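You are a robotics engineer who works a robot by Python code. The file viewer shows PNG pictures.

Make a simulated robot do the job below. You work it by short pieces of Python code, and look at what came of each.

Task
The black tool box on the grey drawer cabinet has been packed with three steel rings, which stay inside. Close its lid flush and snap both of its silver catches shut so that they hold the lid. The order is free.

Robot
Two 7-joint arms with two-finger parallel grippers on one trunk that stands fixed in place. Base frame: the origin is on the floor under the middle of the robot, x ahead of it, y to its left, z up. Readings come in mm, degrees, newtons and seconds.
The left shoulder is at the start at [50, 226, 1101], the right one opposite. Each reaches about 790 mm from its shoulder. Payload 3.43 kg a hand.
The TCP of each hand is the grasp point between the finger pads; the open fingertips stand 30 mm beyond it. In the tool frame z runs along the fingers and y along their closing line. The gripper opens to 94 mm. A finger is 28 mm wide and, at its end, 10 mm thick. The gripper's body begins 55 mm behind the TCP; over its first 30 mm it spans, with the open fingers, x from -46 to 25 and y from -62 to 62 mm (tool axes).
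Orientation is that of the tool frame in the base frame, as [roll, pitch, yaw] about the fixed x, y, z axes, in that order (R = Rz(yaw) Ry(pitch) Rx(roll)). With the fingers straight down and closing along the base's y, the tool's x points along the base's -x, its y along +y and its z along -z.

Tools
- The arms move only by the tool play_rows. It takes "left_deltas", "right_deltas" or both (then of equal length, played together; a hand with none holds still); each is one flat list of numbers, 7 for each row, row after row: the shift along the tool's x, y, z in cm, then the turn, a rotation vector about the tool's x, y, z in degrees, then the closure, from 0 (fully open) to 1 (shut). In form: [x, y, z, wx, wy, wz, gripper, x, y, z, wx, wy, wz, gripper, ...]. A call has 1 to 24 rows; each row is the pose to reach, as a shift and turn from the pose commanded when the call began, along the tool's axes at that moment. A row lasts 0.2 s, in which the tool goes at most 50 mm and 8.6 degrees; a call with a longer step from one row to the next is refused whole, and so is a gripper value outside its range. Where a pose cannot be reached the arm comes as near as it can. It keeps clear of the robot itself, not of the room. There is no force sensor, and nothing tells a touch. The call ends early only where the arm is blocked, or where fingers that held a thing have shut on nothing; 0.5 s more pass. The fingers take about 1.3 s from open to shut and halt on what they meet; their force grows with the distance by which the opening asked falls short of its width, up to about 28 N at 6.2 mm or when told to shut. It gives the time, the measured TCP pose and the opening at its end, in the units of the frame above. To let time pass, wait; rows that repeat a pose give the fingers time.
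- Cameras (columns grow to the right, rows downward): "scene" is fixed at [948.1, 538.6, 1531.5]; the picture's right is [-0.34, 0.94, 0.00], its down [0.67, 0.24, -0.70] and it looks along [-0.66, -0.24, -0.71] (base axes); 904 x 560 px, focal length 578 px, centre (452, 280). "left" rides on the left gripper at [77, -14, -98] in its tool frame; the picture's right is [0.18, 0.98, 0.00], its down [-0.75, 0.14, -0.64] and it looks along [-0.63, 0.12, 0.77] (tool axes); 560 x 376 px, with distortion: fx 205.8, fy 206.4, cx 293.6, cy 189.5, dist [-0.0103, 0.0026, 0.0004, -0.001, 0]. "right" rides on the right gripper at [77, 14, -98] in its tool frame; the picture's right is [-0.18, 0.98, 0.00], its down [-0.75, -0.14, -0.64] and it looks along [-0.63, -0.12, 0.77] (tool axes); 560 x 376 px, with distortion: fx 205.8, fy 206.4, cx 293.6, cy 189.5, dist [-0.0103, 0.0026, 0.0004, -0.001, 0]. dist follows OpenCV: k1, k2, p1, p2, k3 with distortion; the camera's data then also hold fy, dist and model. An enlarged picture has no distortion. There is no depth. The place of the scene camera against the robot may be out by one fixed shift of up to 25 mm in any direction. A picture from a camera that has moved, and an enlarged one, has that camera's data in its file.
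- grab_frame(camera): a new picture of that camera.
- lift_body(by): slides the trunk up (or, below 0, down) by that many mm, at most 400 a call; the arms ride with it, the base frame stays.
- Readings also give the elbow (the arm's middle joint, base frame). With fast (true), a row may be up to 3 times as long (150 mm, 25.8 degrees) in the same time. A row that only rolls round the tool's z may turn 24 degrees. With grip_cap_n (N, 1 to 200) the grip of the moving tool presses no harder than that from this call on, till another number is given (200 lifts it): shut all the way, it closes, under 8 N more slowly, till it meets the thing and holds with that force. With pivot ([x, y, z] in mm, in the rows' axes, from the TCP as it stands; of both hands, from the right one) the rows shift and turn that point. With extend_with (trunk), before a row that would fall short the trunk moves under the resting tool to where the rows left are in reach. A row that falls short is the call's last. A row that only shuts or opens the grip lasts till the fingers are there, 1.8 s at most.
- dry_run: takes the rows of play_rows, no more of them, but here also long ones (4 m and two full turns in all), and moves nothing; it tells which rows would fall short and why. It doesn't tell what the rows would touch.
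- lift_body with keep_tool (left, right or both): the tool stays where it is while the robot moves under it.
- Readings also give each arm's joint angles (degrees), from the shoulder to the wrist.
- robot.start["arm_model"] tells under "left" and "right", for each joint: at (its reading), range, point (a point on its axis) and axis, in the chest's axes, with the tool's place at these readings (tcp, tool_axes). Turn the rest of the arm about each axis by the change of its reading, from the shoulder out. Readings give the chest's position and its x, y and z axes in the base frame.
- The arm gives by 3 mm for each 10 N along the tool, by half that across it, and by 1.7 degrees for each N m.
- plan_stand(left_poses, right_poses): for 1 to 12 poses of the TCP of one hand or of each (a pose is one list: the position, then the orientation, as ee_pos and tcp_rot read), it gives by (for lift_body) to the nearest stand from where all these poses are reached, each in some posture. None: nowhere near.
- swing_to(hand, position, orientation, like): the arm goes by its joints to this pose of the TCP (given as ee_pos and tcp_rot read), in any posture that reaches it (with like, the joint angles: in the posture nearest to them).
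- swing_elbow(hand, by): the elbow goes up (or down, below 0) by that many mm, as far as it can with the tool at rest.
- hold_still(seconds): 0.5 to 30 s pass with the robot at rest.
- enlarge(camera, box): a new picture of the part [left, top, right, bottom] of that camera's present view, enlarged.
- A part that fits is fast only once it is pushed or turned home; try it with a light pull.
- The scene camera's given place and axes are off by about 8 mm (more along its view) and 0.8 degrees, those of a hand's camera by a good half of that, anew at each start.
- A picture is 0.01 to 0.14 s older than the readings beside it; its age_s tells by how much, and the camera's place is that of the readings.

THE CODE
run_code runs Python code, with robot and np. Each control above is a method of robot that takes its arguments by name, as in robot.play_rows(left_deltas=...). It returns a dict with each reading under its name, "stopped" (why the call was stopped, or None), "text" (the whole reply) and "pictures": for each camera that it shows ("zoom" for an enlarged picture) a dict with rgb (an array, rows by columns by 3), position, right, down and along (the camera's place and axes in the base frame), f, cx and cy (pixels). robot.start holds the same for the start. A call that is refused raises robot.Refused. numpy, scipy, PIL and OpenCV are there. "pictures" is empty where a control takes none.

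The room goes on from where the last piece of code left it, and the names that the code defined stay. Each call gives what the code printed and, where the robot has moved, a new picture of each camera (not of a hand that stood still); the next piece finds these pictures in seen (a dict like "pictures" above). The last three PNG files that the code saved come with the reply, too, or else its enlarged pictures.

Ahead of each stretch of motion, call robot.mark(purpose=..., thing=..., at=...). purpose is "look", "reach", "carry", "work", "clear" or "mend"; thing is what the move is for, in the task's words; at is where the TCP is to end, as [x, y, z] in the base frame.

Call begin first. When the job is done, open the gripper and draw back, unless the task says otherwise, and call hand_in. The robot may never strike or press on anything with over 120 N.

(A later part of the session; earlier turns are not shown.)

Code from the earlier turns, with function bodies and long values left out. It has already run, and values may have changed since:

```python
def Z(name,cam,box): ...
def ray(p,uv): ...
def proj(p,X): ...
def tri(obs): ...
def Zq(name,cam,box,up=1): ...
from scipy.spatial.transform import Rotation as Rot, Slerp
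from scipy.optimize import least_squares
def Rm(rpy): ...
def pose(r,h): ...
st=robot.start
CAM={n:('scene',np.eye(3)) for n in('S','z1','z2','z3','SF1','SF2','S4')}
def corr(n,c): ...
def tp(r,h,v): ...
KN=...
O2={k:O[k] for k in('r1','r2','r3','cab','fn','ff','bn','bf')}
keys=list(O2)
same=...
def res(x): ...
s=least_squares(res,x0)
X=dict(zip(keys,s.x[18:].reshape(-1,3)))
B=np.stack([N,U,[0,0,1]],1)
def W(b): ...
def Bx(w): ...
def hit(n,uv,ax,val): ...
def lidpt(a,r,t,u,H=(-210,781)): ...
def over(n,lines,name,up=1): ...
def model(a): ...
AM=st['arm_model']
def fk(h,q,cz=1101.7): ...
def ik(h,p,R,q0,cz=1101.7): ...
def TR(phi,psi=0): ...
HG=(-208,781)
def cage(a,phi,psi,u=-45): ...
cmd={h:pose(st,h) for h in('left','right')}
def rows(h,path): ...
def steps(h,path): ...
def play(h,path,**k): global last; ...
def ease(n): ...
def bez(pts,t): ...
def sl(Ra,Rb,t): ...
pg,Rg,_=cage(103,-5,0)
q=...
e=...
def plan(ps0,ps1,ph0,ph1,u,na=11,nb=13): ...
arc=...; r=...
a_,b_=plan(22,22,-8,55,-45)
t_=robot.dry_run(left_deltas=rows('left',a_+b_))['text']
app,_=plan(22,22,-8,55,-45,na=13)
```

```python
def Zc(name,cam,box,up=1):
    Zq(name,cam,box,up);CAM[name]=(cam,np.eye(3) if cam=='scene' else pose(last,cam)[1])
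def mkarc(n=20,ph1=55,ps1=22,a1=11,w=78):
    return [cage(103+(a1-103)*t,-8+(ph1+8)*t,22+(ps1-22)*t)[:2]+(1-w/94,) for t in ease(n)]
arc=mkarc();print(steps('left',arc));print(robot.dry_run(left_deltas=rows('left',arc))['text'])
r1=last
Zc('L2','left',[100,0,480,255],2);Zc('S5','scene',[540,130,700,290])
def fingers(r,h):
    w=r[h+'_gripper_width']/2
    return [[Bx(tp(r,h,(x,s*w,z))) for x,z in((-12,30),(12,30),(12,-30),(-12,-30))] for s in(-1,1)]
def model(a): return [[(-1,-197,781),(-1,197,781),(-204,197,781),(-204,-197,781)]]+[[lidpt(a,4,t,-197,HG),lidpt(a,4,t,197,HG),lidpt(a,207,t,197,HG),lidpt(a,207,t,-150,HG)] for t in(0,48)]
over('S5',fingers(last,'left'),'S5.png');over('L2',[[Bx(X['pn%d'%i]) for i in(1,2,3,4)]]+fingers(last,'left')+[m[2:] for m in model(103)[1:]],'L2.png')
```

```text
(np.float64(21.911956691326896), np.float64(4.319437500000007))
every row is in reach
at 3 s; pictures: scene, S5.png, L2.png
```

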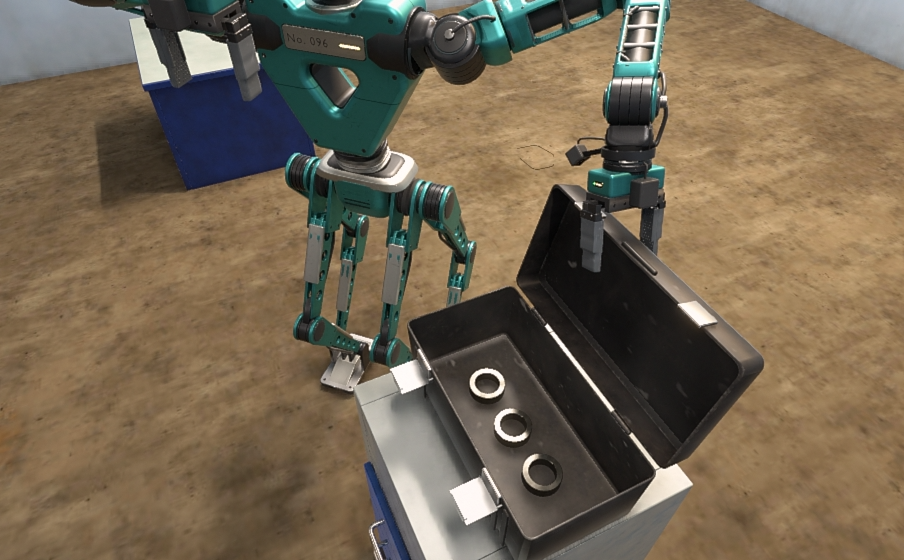

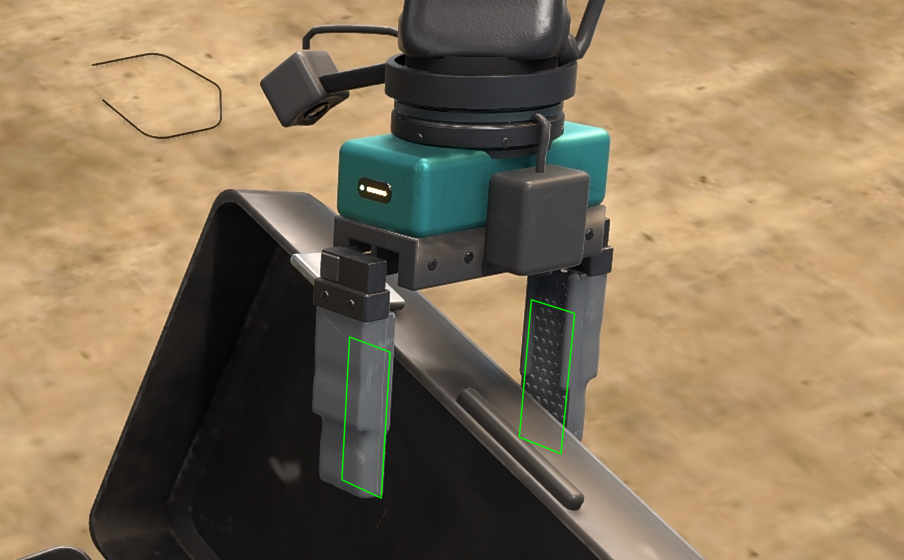

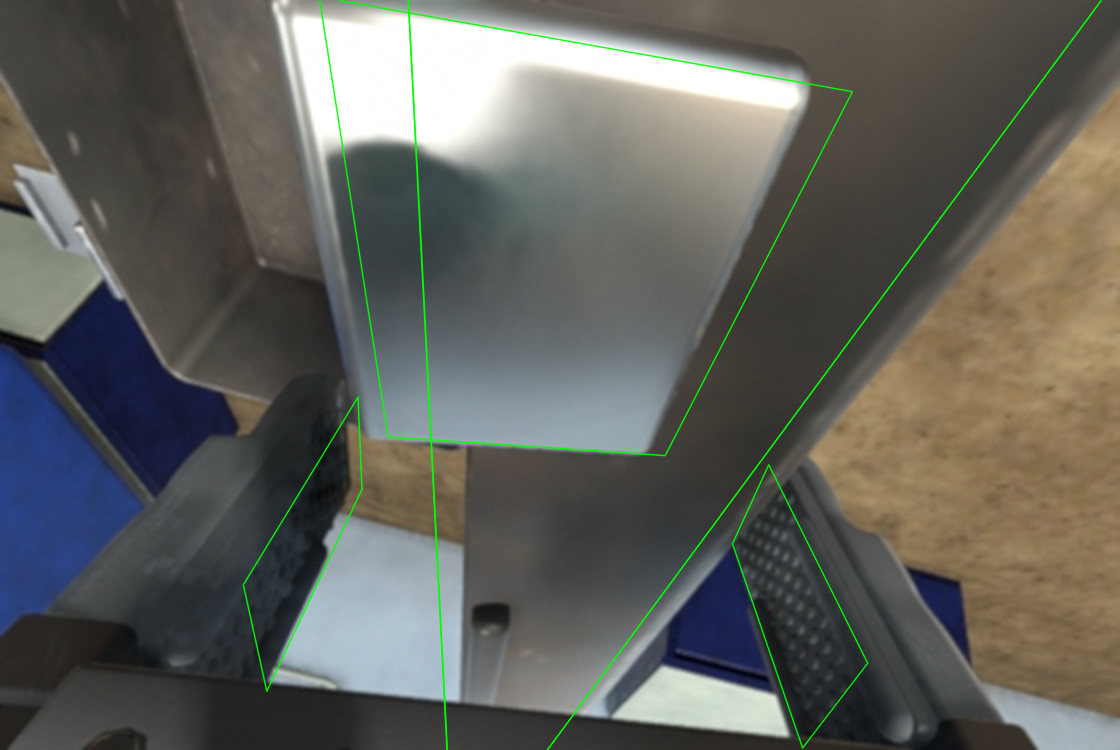

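```python
robot.mark(purpose='work',thing='lid of the black tool box',at=arc[-1][0].tolist())
r2=play('left',arc)
Zc('S6','scene',[380,330,600,540]);Zc('L3','left',[100,0,480,255],2)
```

```text
t: 9.6
left_ee_pos: [476.3, 377.8, 849.6]
left_tcp_rot: [122.6, 12.5, -153.4]
left_gripper_width: 79.1
left_joint angles: [91.3, 31.3, -123.5, 73.9, 72.5, -110.2, 75.6]
left_elbow: [319.8, 364.5, 1097.0]
right_ee_pos: [407.7, 28.8, 1197.1]
right_tcp_rot: [180.0, -0.1, 179.9]
right_gripper_width: 94.3
right_joint angles: [119.5, 2.0, -74.9, 65.6, 112.5, -115.2, 72.8]
right_elbow: [312.8, -219.1, 1259.0]
left joints allow a turn about the tool's z of: [250.0, -90.0]
trunk travel left (down, up): [-129.0, 138.0]
chest position: [-0.4, 0.2, 1101.8]
chest axes: [[1.0, 0.0, -0.0002], [0.0, 1.0, 0.0002], [0.0002, -0.0002, 1.0]]
box [-22.3 -44.4 849.6] err [1.4 0.6 2.1] [-0.3 -0.3  0.1]
at 10 s; pictures: scene, left, S6.png, L3.png
```

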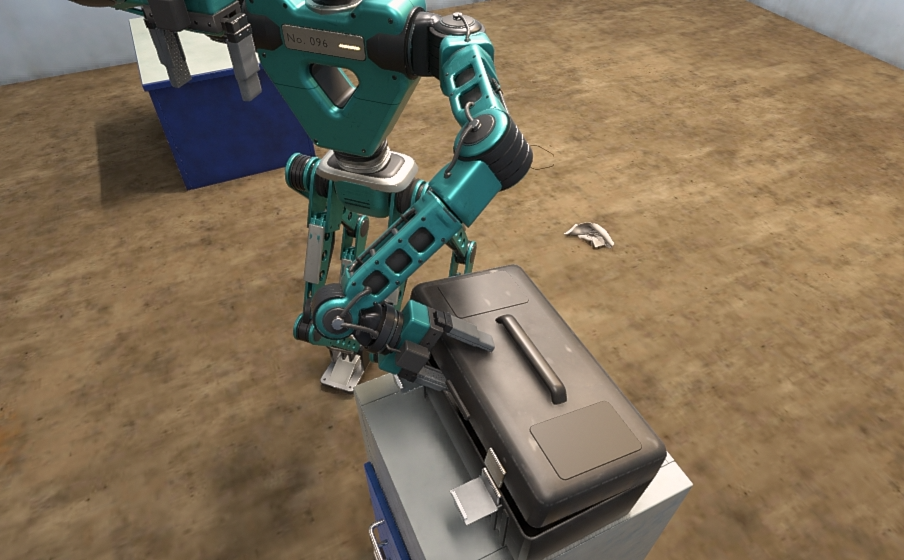

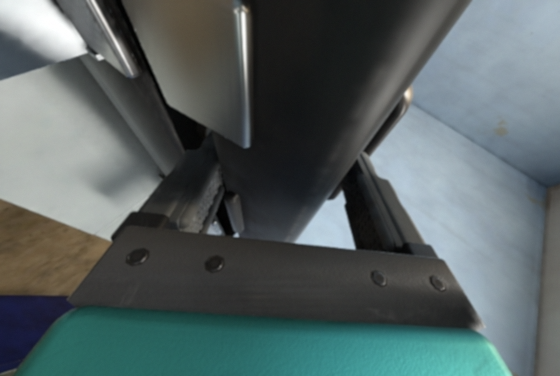

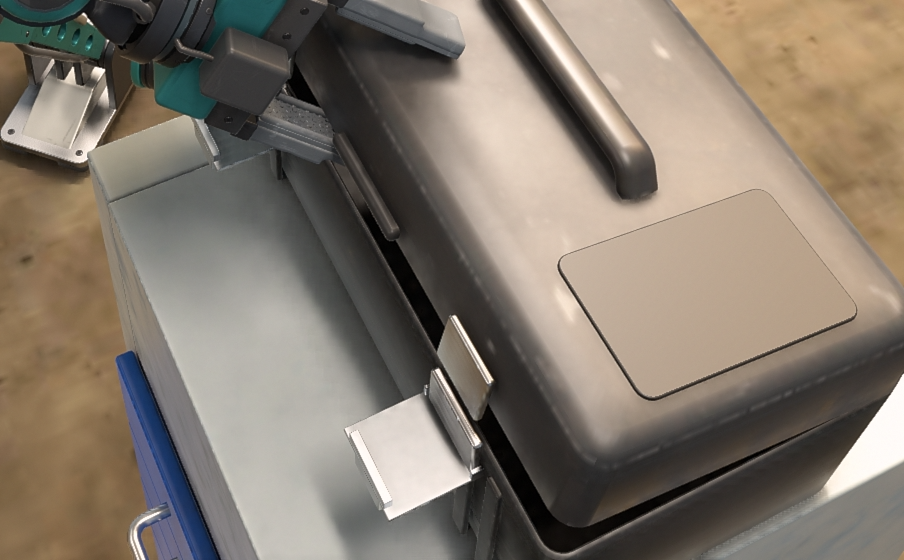

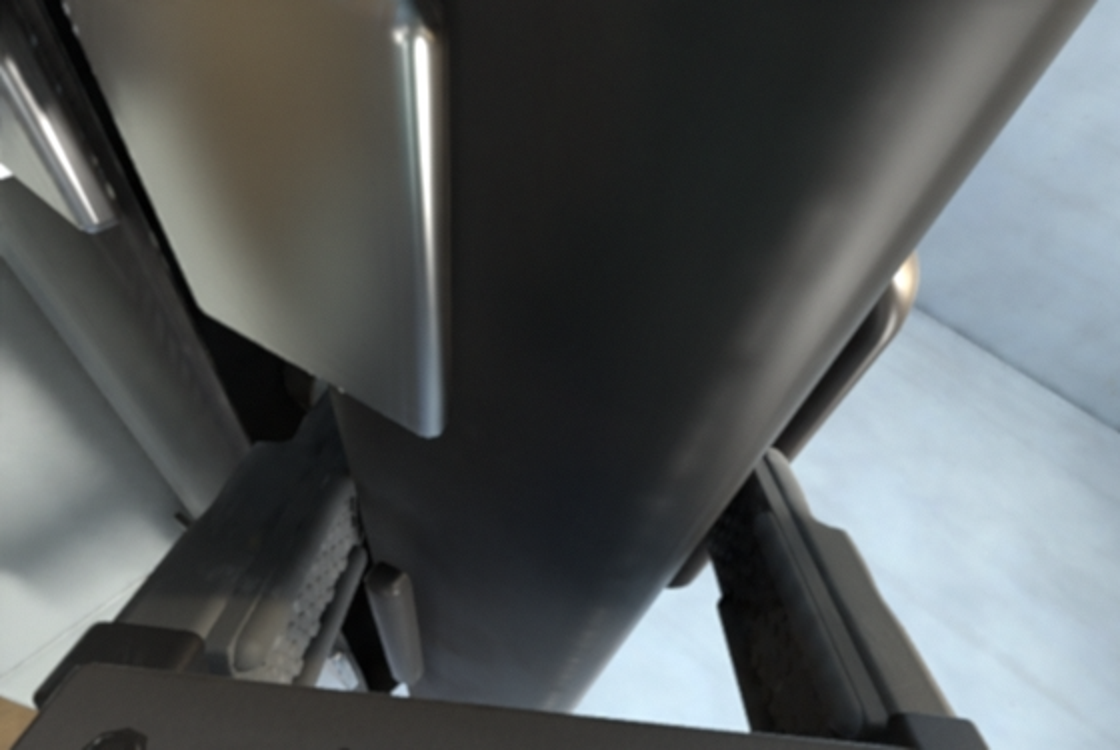

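```python
KN+=[('S5',(381,497),tp(r1,'left',(-12,-47,30))),('L2',(345,378),tp(r1,'left',(12,-47,30))),('L2',(349,482),tp(r1,'left',(-12,-47,30))),('L3',(752,452),tp(r2,'left',(12,39.5,30)))]
O2['pn3']['L2']=(650,455);O2['pn4']['L2']=(366,440);O2['pn2']['L2']=(810,85);O2['cf1']['L2']=(15,166);O2['tn2']['L3']=(100,226)
O2['cf1']['S6']=(344,430);O2['cf2']['S6']=(389,519)
def res(x):
    c=x[:18];X=dict(zip(keys,x[18:].reshape(-1,3)));cp={n:corr(n,c) for n in CAM}
    r=list(c/np.array([14]*3+[.6]*3+[3]*3+[.35]*3+[3]*3+[.35]*3))
    def sg(n,Xk,mm):return np.hypot(max(1,cp[n]['f']*.001),cp[n]['f']*mm/np.linalg.norm(Xk-cp[n]['position']))
    for n,uv,Xk in KN:r+=list((proj(cp[n],Xk)-uv)/sg(n,Xk,1.))
    for k in keys:
        for n,uv in O2[k].items(): r+=list((proj(cp[n],X[k])-uv)/sg(n,X[k],.7)/(3 if k in('fn','ff','bn','bf','cab') else 1))
    for s in same:
        z=np.array([X[k][2] for k in s]);r+=list((z-z.mean())/.5)
    return np.array(r)
s=least_squares(res,s.x);C=s.x[:18];print(C.reshape(3,6),s.cost)
X=dict(zip(keys,s.x[18:].reshape(-1,3)));sd=np.sqrt(np.diag(np.linalg.inv(s.jac.T@s.jac)))[18:].reshape(-1,3)
for k,e in zip(keys,sd):print(k,Bx(X[k]),e)
for v in[(12,-39.5,30),(-12,-39.5,30),(12,-49,30),(14,-55,8),(12,39.5,30),(77,-14,-98)]:print(v,Bx(tp(r2,'left',v)))
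```

```text
[[  2.4  -2.6 -11.7   0.3  -0.2  -0.3]
 [ -4.4   3.1   6.8  -0.2   0.1   0.2]
 [ -1.2   2.6   0.3  -0.1  -0.1  -0.4]] 25.145982595770793
r1 [-102.9  -88.   680.4] [1.1 1.1 1.7]
r2 [-103.2    2.1  680.2] [1.1 1.1 1.7]
r3 [-103.2   92.4  680.3] [1.2 1.2 1.7]
cab [ 105.8 -194.3  655.9] [2.6 2.7 6. ]
fn [  -4.6 -192.3  781.6] [2.  2.1 4.5]
ff [ -2.8 197.4 780.4] [2.5 2.5 4. ]
bn [-204.5 -190.6  778.4] [2.9 2.8 6.9]
bf [-201.4  197.9  782.6] [3.6 3.1 6.3]
cn1 [  53.3 -134.9  754.9] [1.  0.9 1.1]
cn2 [ 53.  -83.4 754.9] [1.  0.9 1.1]
cf1 [ 53.4  89.3 754.8] [1.  0.9 1. ]
cf2 [ 53.  140.  755.1] [1.  1.  1.1]
hn1 [   7.  -134.2  755. ] [1.  0.9 1.2]
hn2 [  7.3 -83.7 755.1] [1.  0.9 1.2]
hf1 [  7.6  89.4 755. ] [1.  1.  1.2]
hf2 [  7.3 140.2 755.1] [1.1 1.1 1.2]
tn1 [   3.2 -131.1  784.1] [0.9 0.9 1. ]
tn2 [  3.9 -86.9 784.2] [0.7 0.8 1. ]
tf1 [  3.2  92.2 784.1] [1. 1. 1.]
tf2 [  3.5 136.4 784.1] [1.1 1.1 1. ]
pn1 [-252.3 -128.   995. ] [0.7 0.7 0.8]
pn2 [-283.5 -128.   986.3] [0.6 0.6 0.9]
pn3 [-283.4  -89.8  986.2] [0.7 0.8 0.8]
pn4 [-252.4  -90.   994.9] [0.7 0.6 0.7]
pf1 [-252.5   95.5  995.2] [1.2 1.  0.8]
pf2 [-284.3   95.1  986.3] [1.2 1.  0.9]
pf3 [-283.9  132.6  986.3] [1.3 1.1 0.9]
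pf4 [-252.4  133.   995.1] [1.3 1.  0.8]
(12, -39.5, 30) [-26.4 -44.1 798.7]
(-12, -39.5, 30) [-19.  -21.9 803.9]
(12, -49, 30) [-21.  -44.1 790.9]
(14, -55, 8) [ -1.5 -54.3 797.1]
(12, 39.5, 30) [-71.4 -44.1 863.7]
(77, -14, -98) [  36.2 -152.8  873. ]
at 10 s; pictures: none, as the robot has not moved
```

```python
KT=np.array([12,8,30.])
def kp(K,R): return W(K)-R@KT
p0,R0=cmd['left'];g0=1-78/94
path=[(p0+B@np.array([a,0,b]),R0,g0) for a,b in[(5,-1.5),(11,-3),(17,-4),(23,-5),(29,-8),(39,-10),(55,-11),(76,-14)]]
Rn=TR(48,27);pe=kp((42,-114,733),Rn);ps=path[-1][0]
for i in range(1,13):
    t=i/12;t=t+.55*t*(1-t)*(2*t-.6)
    path.append((bez([ps,W((108,-55,825)),pe+B@np.array([42,0,12]),pe],t),sl(R0,Rn,t*1.5),1))
print(steps('left',path))
for p,R,g in path[7:]:print(Bx(p+R@KT))
print(robot.dry_run(left_deltas=rows('left',path+[(kp((36,-114,770),Rn),Rn,1),(kp((8,-114,792),Rn),Rn,1)]))['text'])
```

```text
(np.float64(21.213203435596427), np.float64(1.382204609126213))
[ 21.2 -44.9 821.5]
[ 31.6 -47.2 818.8]
[ 42.8 -51.6 813.7]
[ 53.2 -58.5 805.9]
[ 61.6 -67.3 795.7]
[ 67.2 -77.5 783.7]
[ 69.4 -87.7 771.2]
[ 68.3 -97.  759.3]
[  64.2 -104.6  749.5]
[  58.3 -109.9  742.1]
[  51.7 -112.7  737.1]
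[  45.8 -113.8  734.3]
[  42. -114.  733.]
every row is in reach
at 10 s; pictures: scene
```

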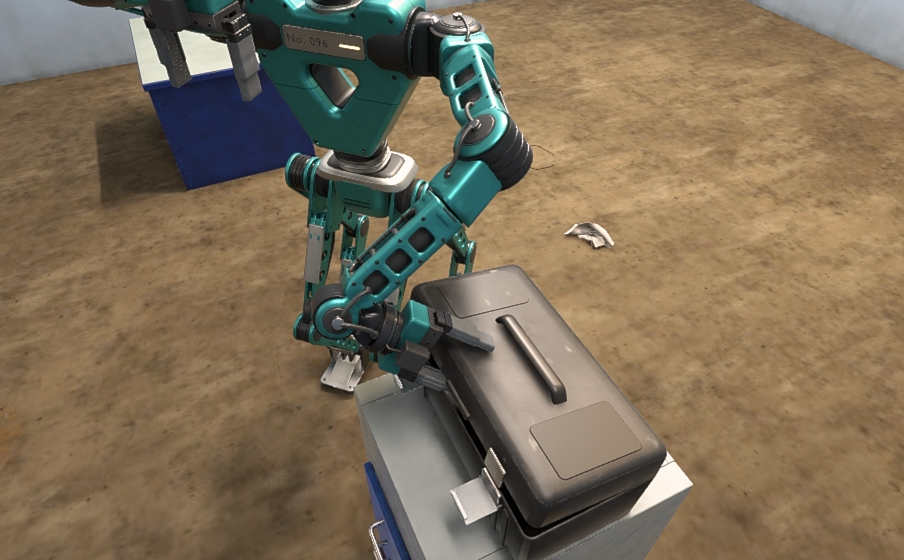

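```python
robot.mark(purpose='clear',thing='lid of the black tool box',at=path[7][0].tolist())
r3=play('left',path[:8])
Zc('S7','scene',[440,420,680,560]);Zc('L4','left',[150,0,480,220],2);Zc('R4','right',[380,20,540,140],2)
```

```text
t: 11.1
left_ee_pos: [500.4, 353.9, 838.2]
left_tcp_rot: [122.9, 12.6, -153.4]
left_gripper_width: 78.1
left_joint angles: [88.2, 24.7, -122.0, 63.9, 72.8, -109.6, 72.7]
left_elbow: [331.8, 338.5, 1084.6]
right_ee_pos: [407.9, 28.8, 1196.9]
right_tcp_rot: [180.0, -0.1, 179.9]
right_gripper_width: 94.3
right_joint angles: [119.5, 2.0, -74.9, 65.6, 112.5, -115.2, 72.8]
right_elbow: [312.8, -219.1, 1259.0]
left joints allow a turn about the tool's z of: [240.0, -100.0]
trunk travel left (down, up): [-129.0, 138.0]
chest position: [-0.2, 0.1, 1101.7]
chest axes: [[1.0, 0.0, -0.0004], [0.0, 1.0, 0.0003], [0.0004, -0.0003, 1.0]]
stopped in row 6 (left hand): the held thing left the tool; the commanded pose is now the measured one
box [ 11.6 -44.4 838.2] err [-40.7   0.6   4.7] [-0.  -0.4  0. ]
at 11 s; pictures: scene, left, S7.png, L4.png, R4.png
```

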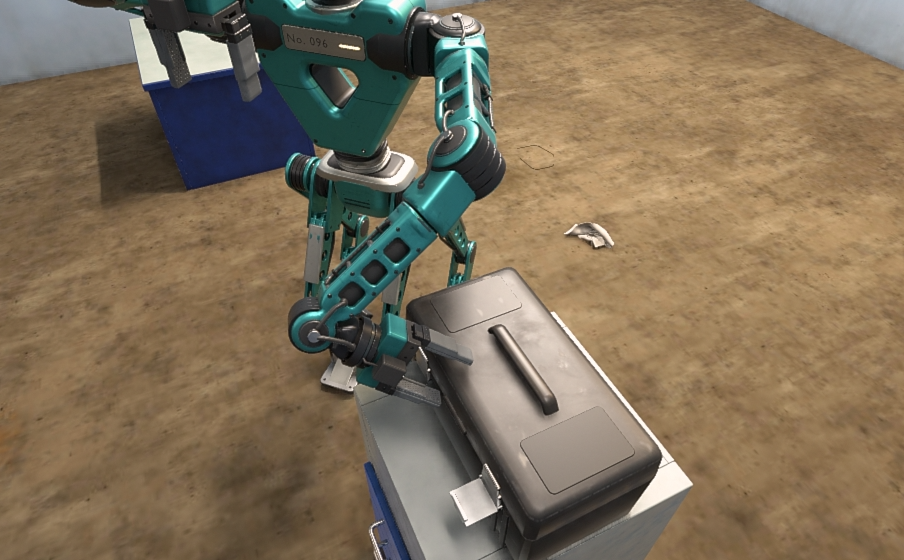

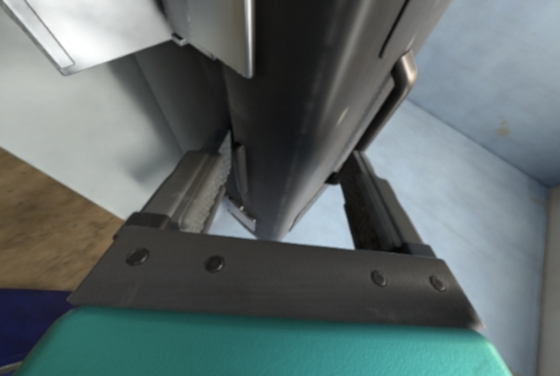

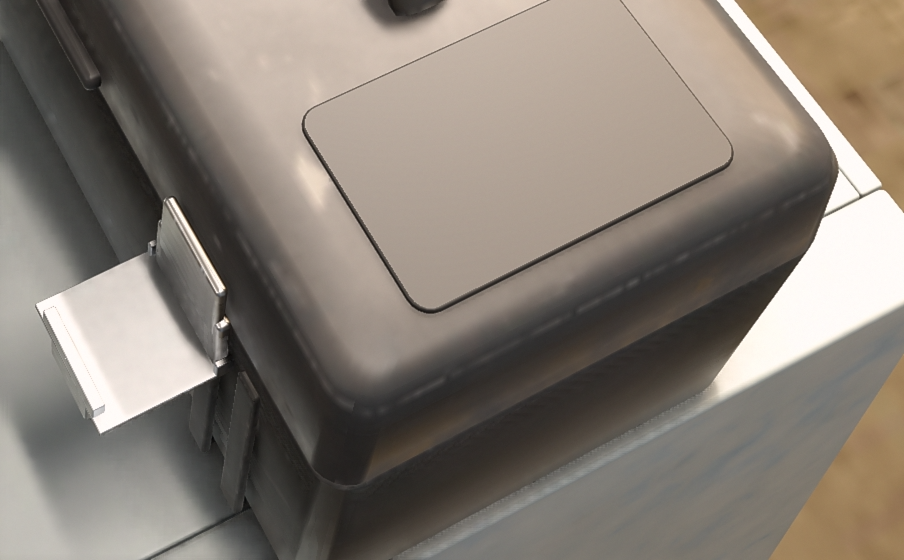

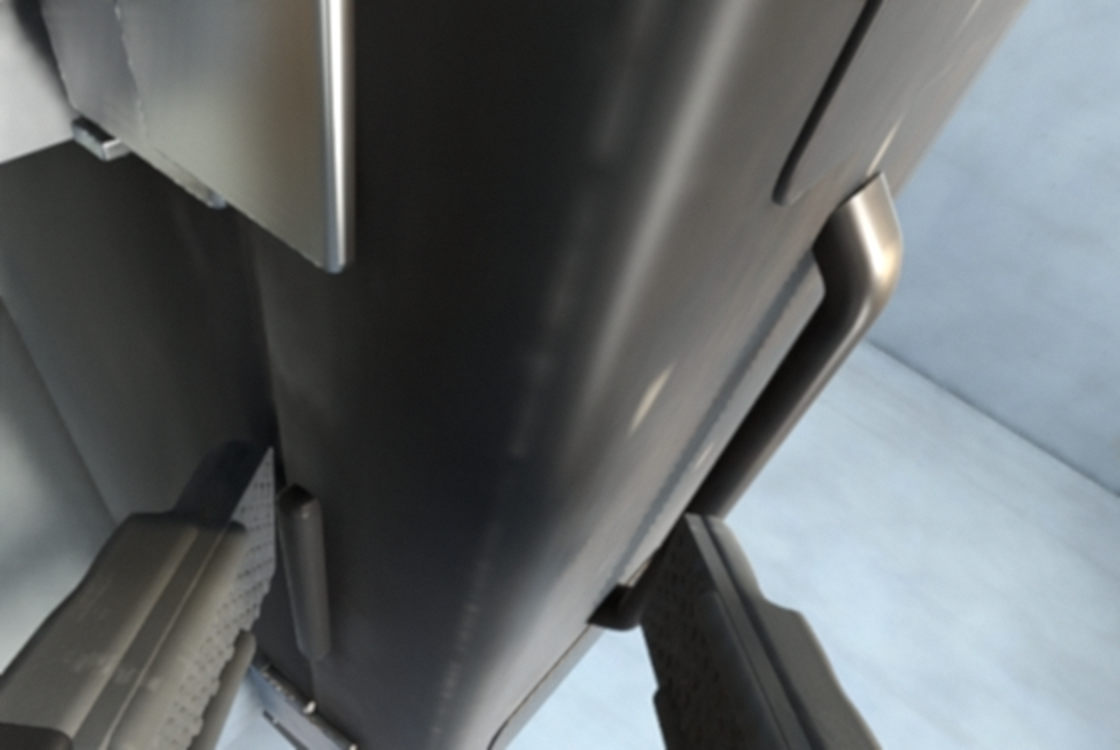

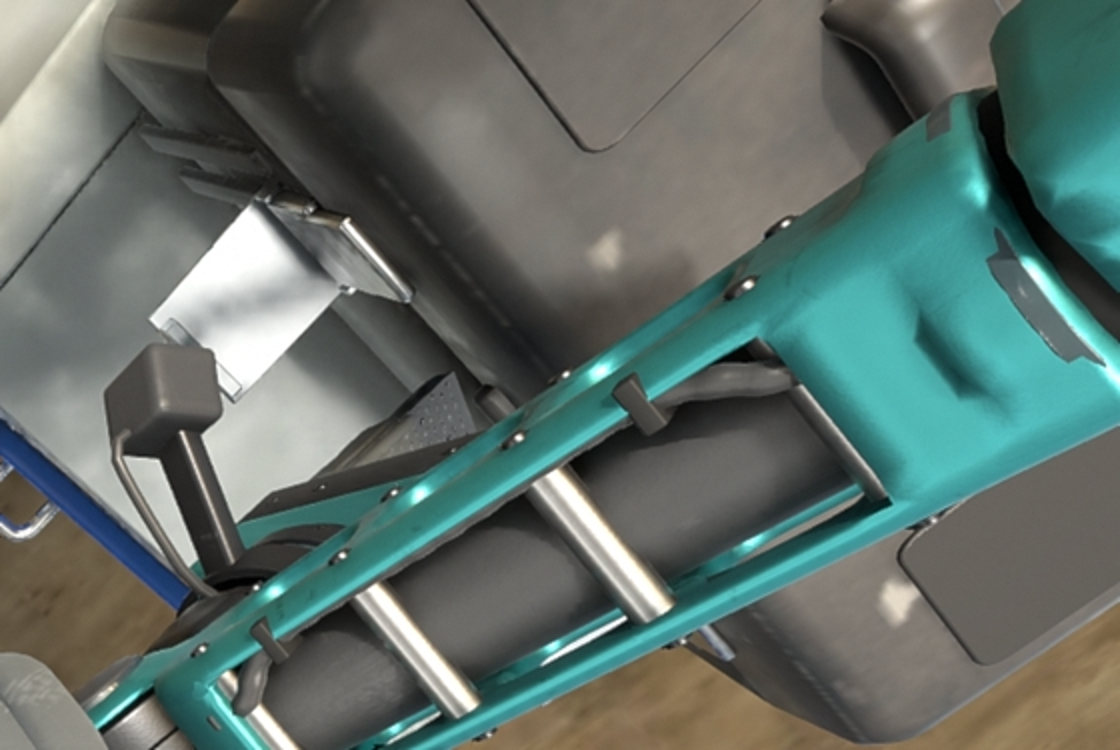

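```python
cmd['left']=pose(r3,'left')
def play(h,path,**k):
    global last
    last=r=robot.play_rows(**{h+'_deltas':rows(h,path)},**k);cmd[h]=path[-1][:2]
    p,R=pose(r,h);print('\n'.join(l for l in r['text'].split('\n') if not l.startswith('right' if h=='left' else 'left')))
    print('box',Bx(p),'K',Bx(p+R@KT),'err',(p-cmd[h][0])@B,Rot.from_matrix(cmd[h][1].T@R).as_rotvec(degrees=True))
    if r['stopped']:cmd[h]=(p,R)
    return r
p2=[(W((21,-45,838)),R0,g0),(W((36,-45,836.5)),R0,g0)]+path[7:]
robot.mark(purpose='reach',thing='near silver catch',at=p2[-1][0].tolist())
r4=play('left',p2)
Zc('S8','scene',[350,320,490,420]);Zc('L5','left',[150,30,480,250],2);Zc('R5','right',[370,20,480,100],2)
```

```text
t: 14.3
left_ee_pos: [492.7, 257.7, 748.7]
left_tcp_rot: [129.4, 17.6, -155.3]
left_gripper_width: 0.0
left_joint angles: [77.5, 12.8, -119.7, 59.0, 70.7, -102.9, 85.8]
left_elbow: [345.1, 277.1, 1023.9]
left joints allow a turn about the tool's z of: [260.0, -90.0]
trunk travel left (down, up): [-129.0, 138.0]
chest position: [-0.2, 0.2, 1101.3]
chest axes: [[1.0, 0.0, -0.0004], [0.0, 1.0, 0.0001], [0.0004, -0.0001, 1.0]]
box [  73.9 -118.1  748.7] K [  44.8 -115.2  732.8] err [ 2.6 -1.2  0.1] [ 0.6  0.2 -0.1]
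at 14 s; pictures: scene, left, S8.png, L5.png, R5.png
```

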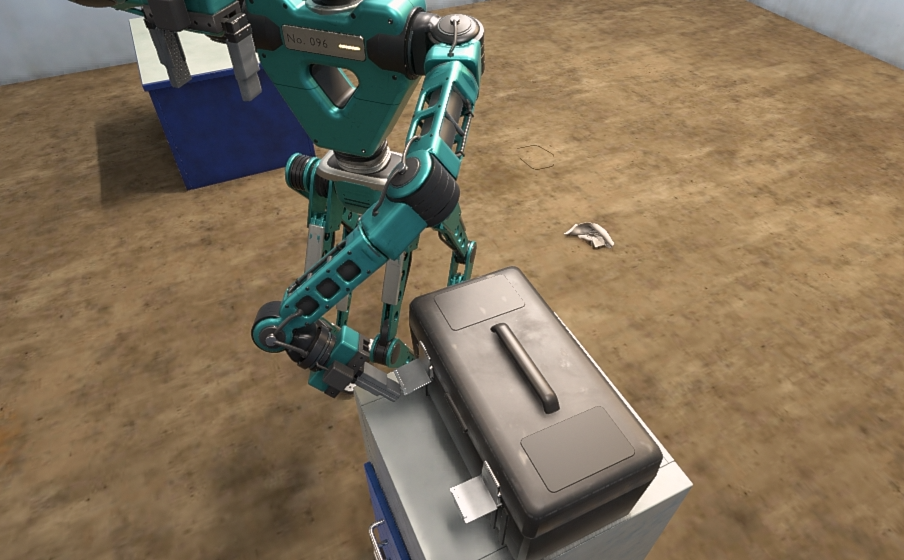

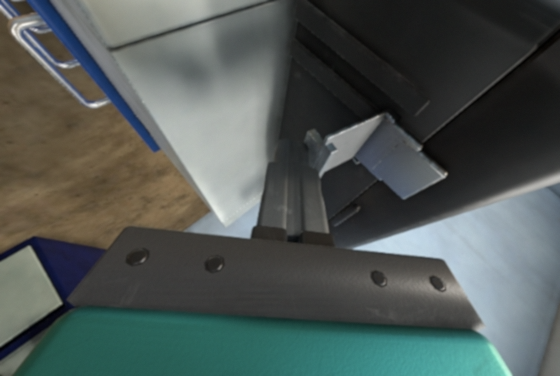

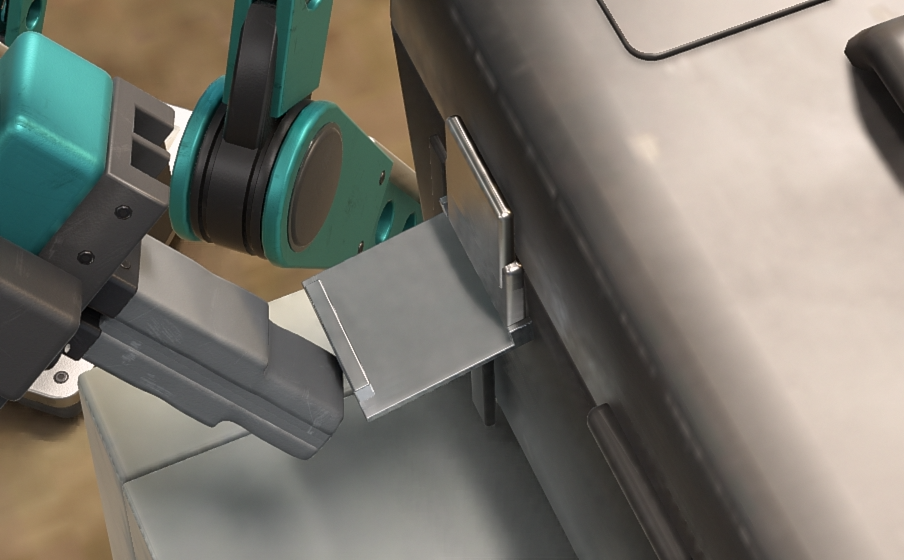

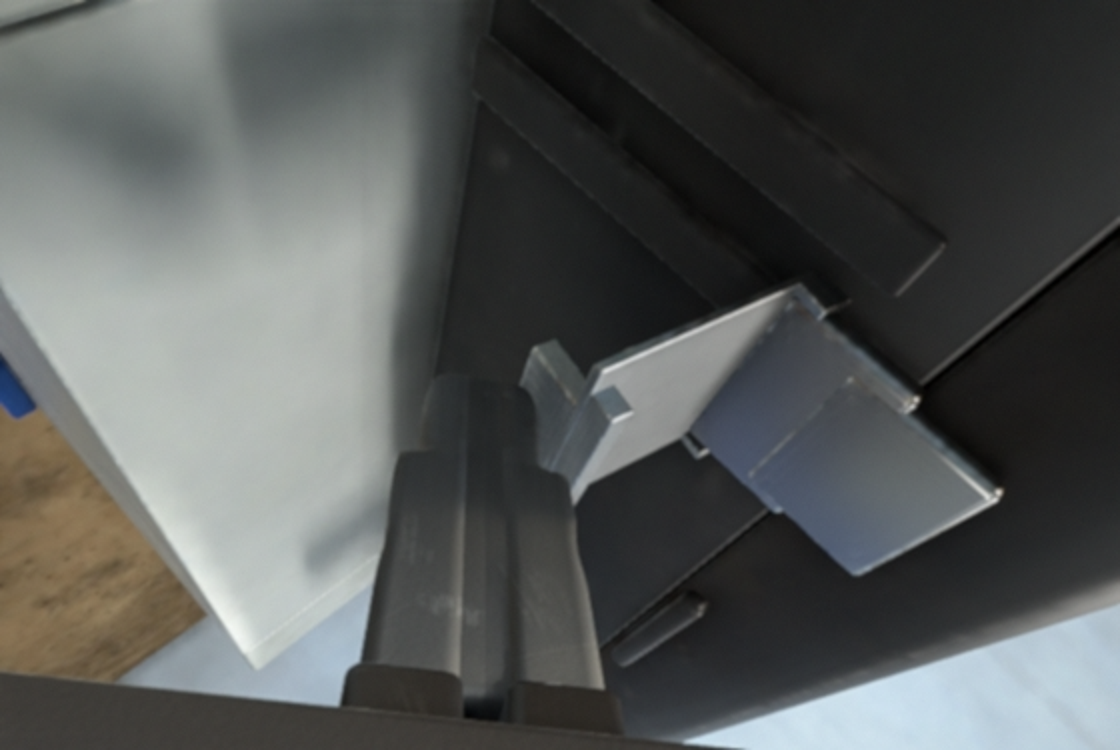

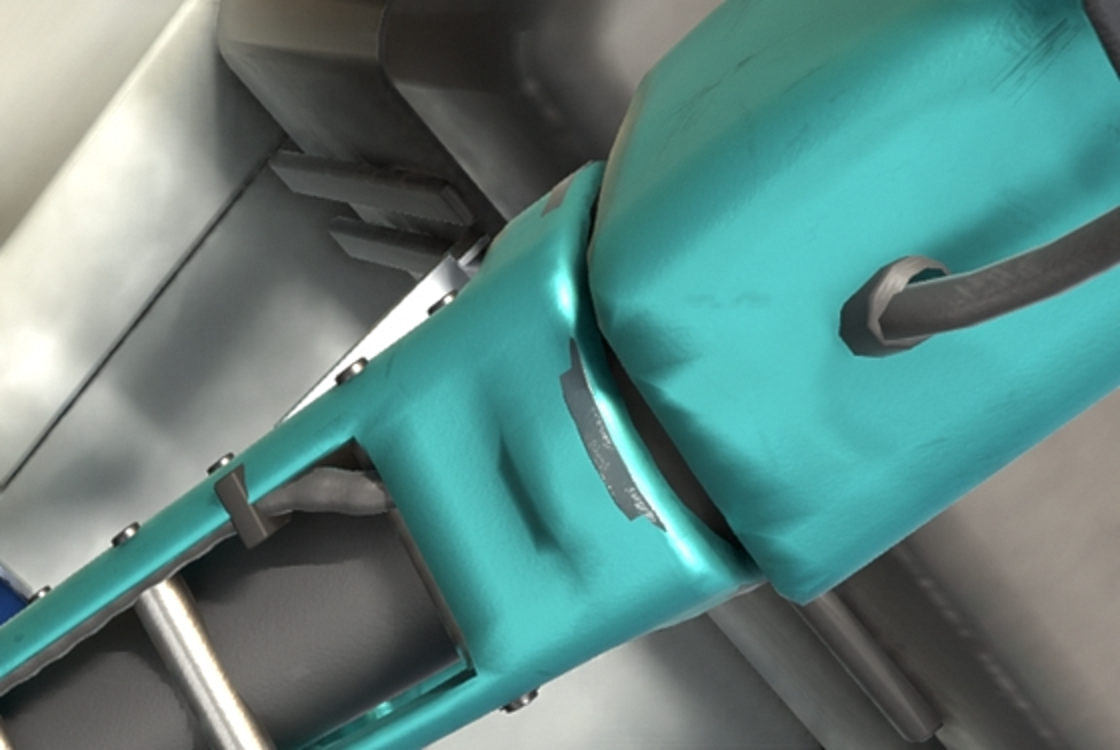

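```python
def tric(obs):
    A=np.zeros((3,3));b=np.zeros(3);rs=[]
    for n,uv in obs.items():
        o,d=ray(corr(n,C),uv);M=np.eye(3)-np.outer(d,d);A+=M;b+=M@o;rs.append((o,M))
    Xx=np.linalg.solve(A,b);return Bx(Xx),[round(float(np.linalg.norm(M@(Xx-o))),1) for o,M in rs]
for k,o in dict(cn1=dict(S8=(304,283),L5=(603,372)),hn1=dict(S8=(444,213),L5=(795,290)),ltop1=dict(S8=(453,118),L5=(998,493)),ltop2=dict(S8=(506,215),L5=(857,574)),tn2=dict(S8=(513,268),L5=(778,511))).items():print(k,*tric(o))
for uv in[(533,349),(554,340),(587,380),(575,403),(612,388),(634,413),(614,420)]:print(uv,hit('L5',uv,1,-131),hit('L5',uv,1,-127))
print('finger',[Bx(tp(r4,'left',v)) for v in[(12,8,30),(12,10,25),(-12,8,30),(14,15,8),(12,-8,30)]])
Zc('L6','left',[270,100,400,190],2);Zc('S9','scene',[430,440,560,560])
over('L6',[[Bx(tp(r4,'left',v)) for v in[(12,8,30),(12,10,8),(14,15,8),(14,-15,8),(12,-10,8),(12,-8,30)]]],'L6o.png')
```

```text
cn1 [  47.1 -136.5  745.3] [0.2, 0.2]
hn1 [   2.8 -135.8  754.4] [0.1, 0.1]
ltop1 [   0.6 -129.5  805.4] [0.2, 0.2]
ltop2 [  1.6 -91.1 806.3] [0.4, 0.4]
tn2 [  1.3 -88.6 784.4] [0.8, 0.8]
(533, 349) [  49.6 -131.   732.8] [  46.6 -127.   731. ]
(554, 340) [  45.1 -131.   733.6] [  42.  -127.   731.9]
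(587, 380) [  46.4 -131.   743. ] [  43.3 -127.   741.7]
(575, 403) [  51.5 -131.   745. ] [  48.6 -127.   743.8]
(612, 388) [  44.  -131.   746.8] [  40.8 -127.   745.6]
(634, 413) [  44.6 -131.   752.6] [  41.4 -127.   751.7]
(614, 420) [  48.4 -131.   751.4] [  45.4 -127.   750.5]
finger [array([  44.8, -115.2,  732.8]), array([  46.7, -117.5,  737.3]), array([ 52.8, -93.8, 740.1]), array([  53.8, -126.9,  750.7]), array([  55.6, -115.3,  721. ])]
at 14 s; pictures: L6.png, S9.png, L6o.png
```

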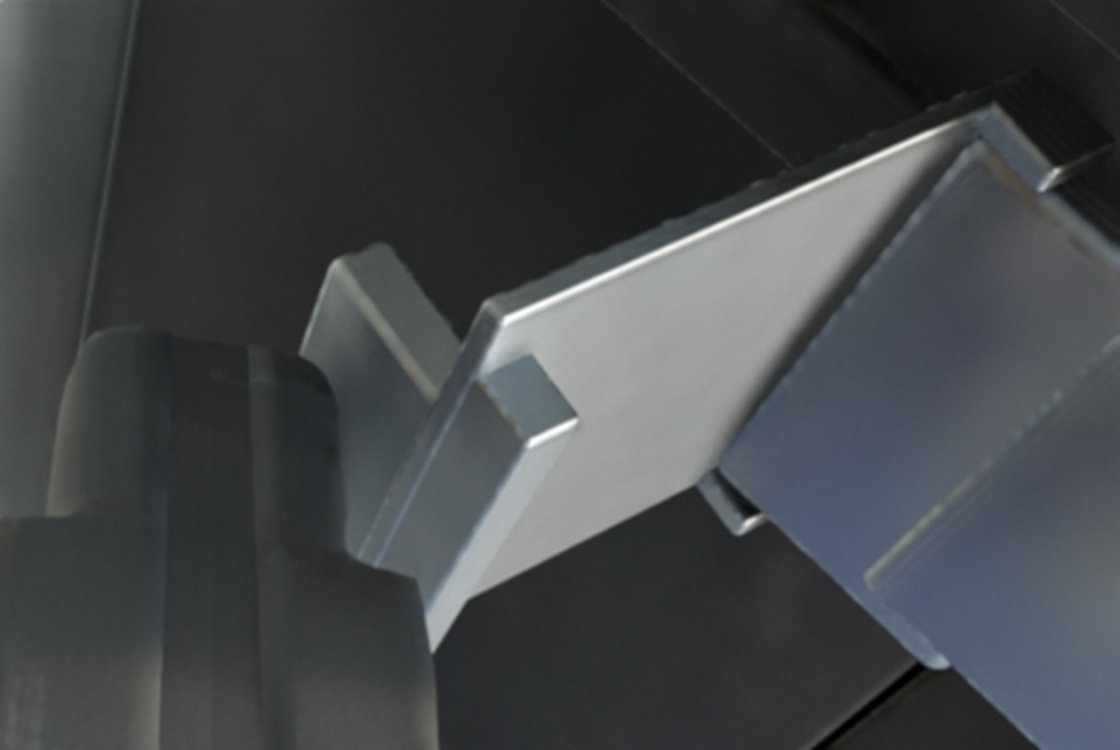

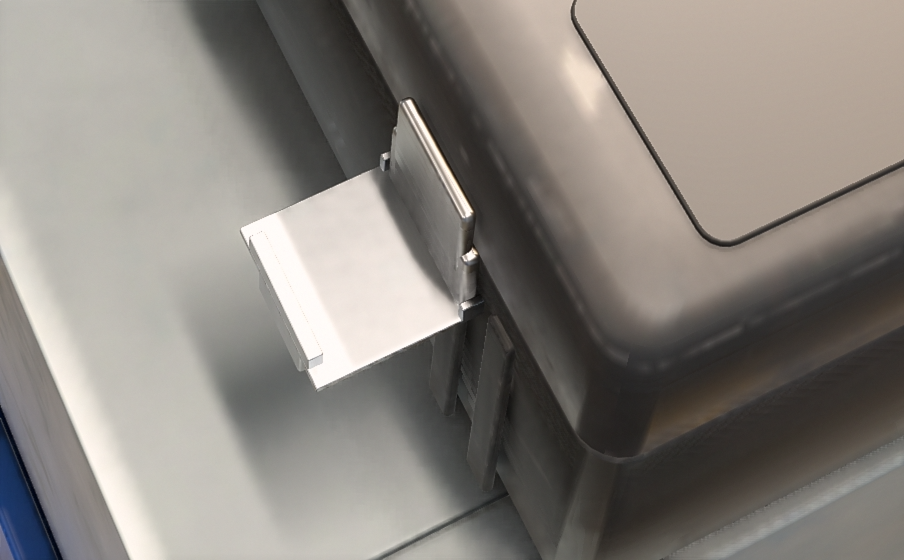

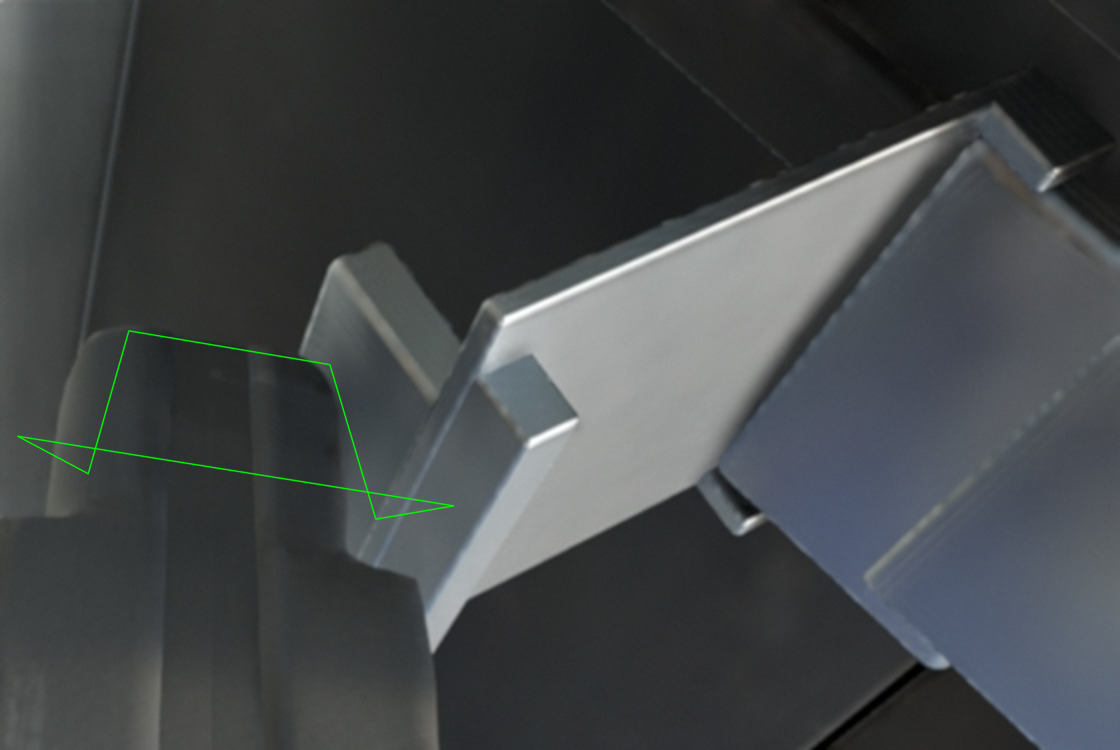

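```python
def kpath(L,u,R): return [(kp((n,u,z),R),R,1) for n,z in L]
p=kpath([(47,730),(48,723),(44,718),(38,719)],-114,Rn)
robot.mark(purpose='mend',thing='near silver catch',at=p[-1][0].tolist())
play('left',p)
p=kpath([(39,728),(41,738),(41.5,748),(40,757),(36.5,764),(32,770),(27,774.5),(22,778.5),(17,781.5),(13,783.5),(10,784.5),(8.5,785)],-114,Rn)
if not last['stopped']:
    robot.mark(purpose='work',thing='near silver catch',at=p[-1][0].tolist())
    r5=play('left',p)
Zc('S10','scene',[350,320,490,420]);Zc('L7','left',[220,70,400,190],2)
```

```text
t: 15.4
left_ee_pos: [489.4, 262.8, 735.2]
left_tcp_rot: [129.0, 17.6, -155.2]
left_gripper_width: 0.0
left_joint angles: [75.7, 12.8, -120.0, 57.5, 69.8, -101.9, 85.7]
left_elbow: [336.3, 275.9, 1019.0]
left joints allow a turn about the tool's z of: [260.0, -90.0]
trunk travel left (down, up): [-129.0, 138.0]
chest position: [-0.6, 0.4, 1101.3]
chest axes: [[1.0, -0.0001, 0.0001], [0.0001, 1.0, -0.0002], [-0.0001, 0.0002, 1.0]]
box [  68.  -116.8  735.2] K [  38.7 -114.   719.5] err [0.7 0.1 0.6] [ 0.2  0.3 -0.1]
t: 18.1
left_ee_pos: [468.5, 284.6, 802.8]
left_tcp_rot: [128.9, 17.7, -155.3]
left_gripper_width: 0.0
left_joint angles: [85.3, 22.9, -119.4, 76.9, 72.3, -108.1, 90.2]
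left_elbow: [336.7, 327.3, 1066.1]
left joints allow a turn about the tool's z of: [260.0, -80.0]
trunk travel left (down, up): [-129.0, 138.0]
chest position: [-0.6, 0.3, 1101.7]
chest axes: [[1.0, 0.0, 0.0001], [0.0, 1.0, 0.0], [-0.0001, 0.0, 1.0]]
box [  37.8 -116.   802.8] K [   8.5 -113.2  787.1] err [-0.   0.9  2.2] [ 0.1  0.1 -0.1]
at 18 s; pictures: scene, left, S10.png, L7.png
```

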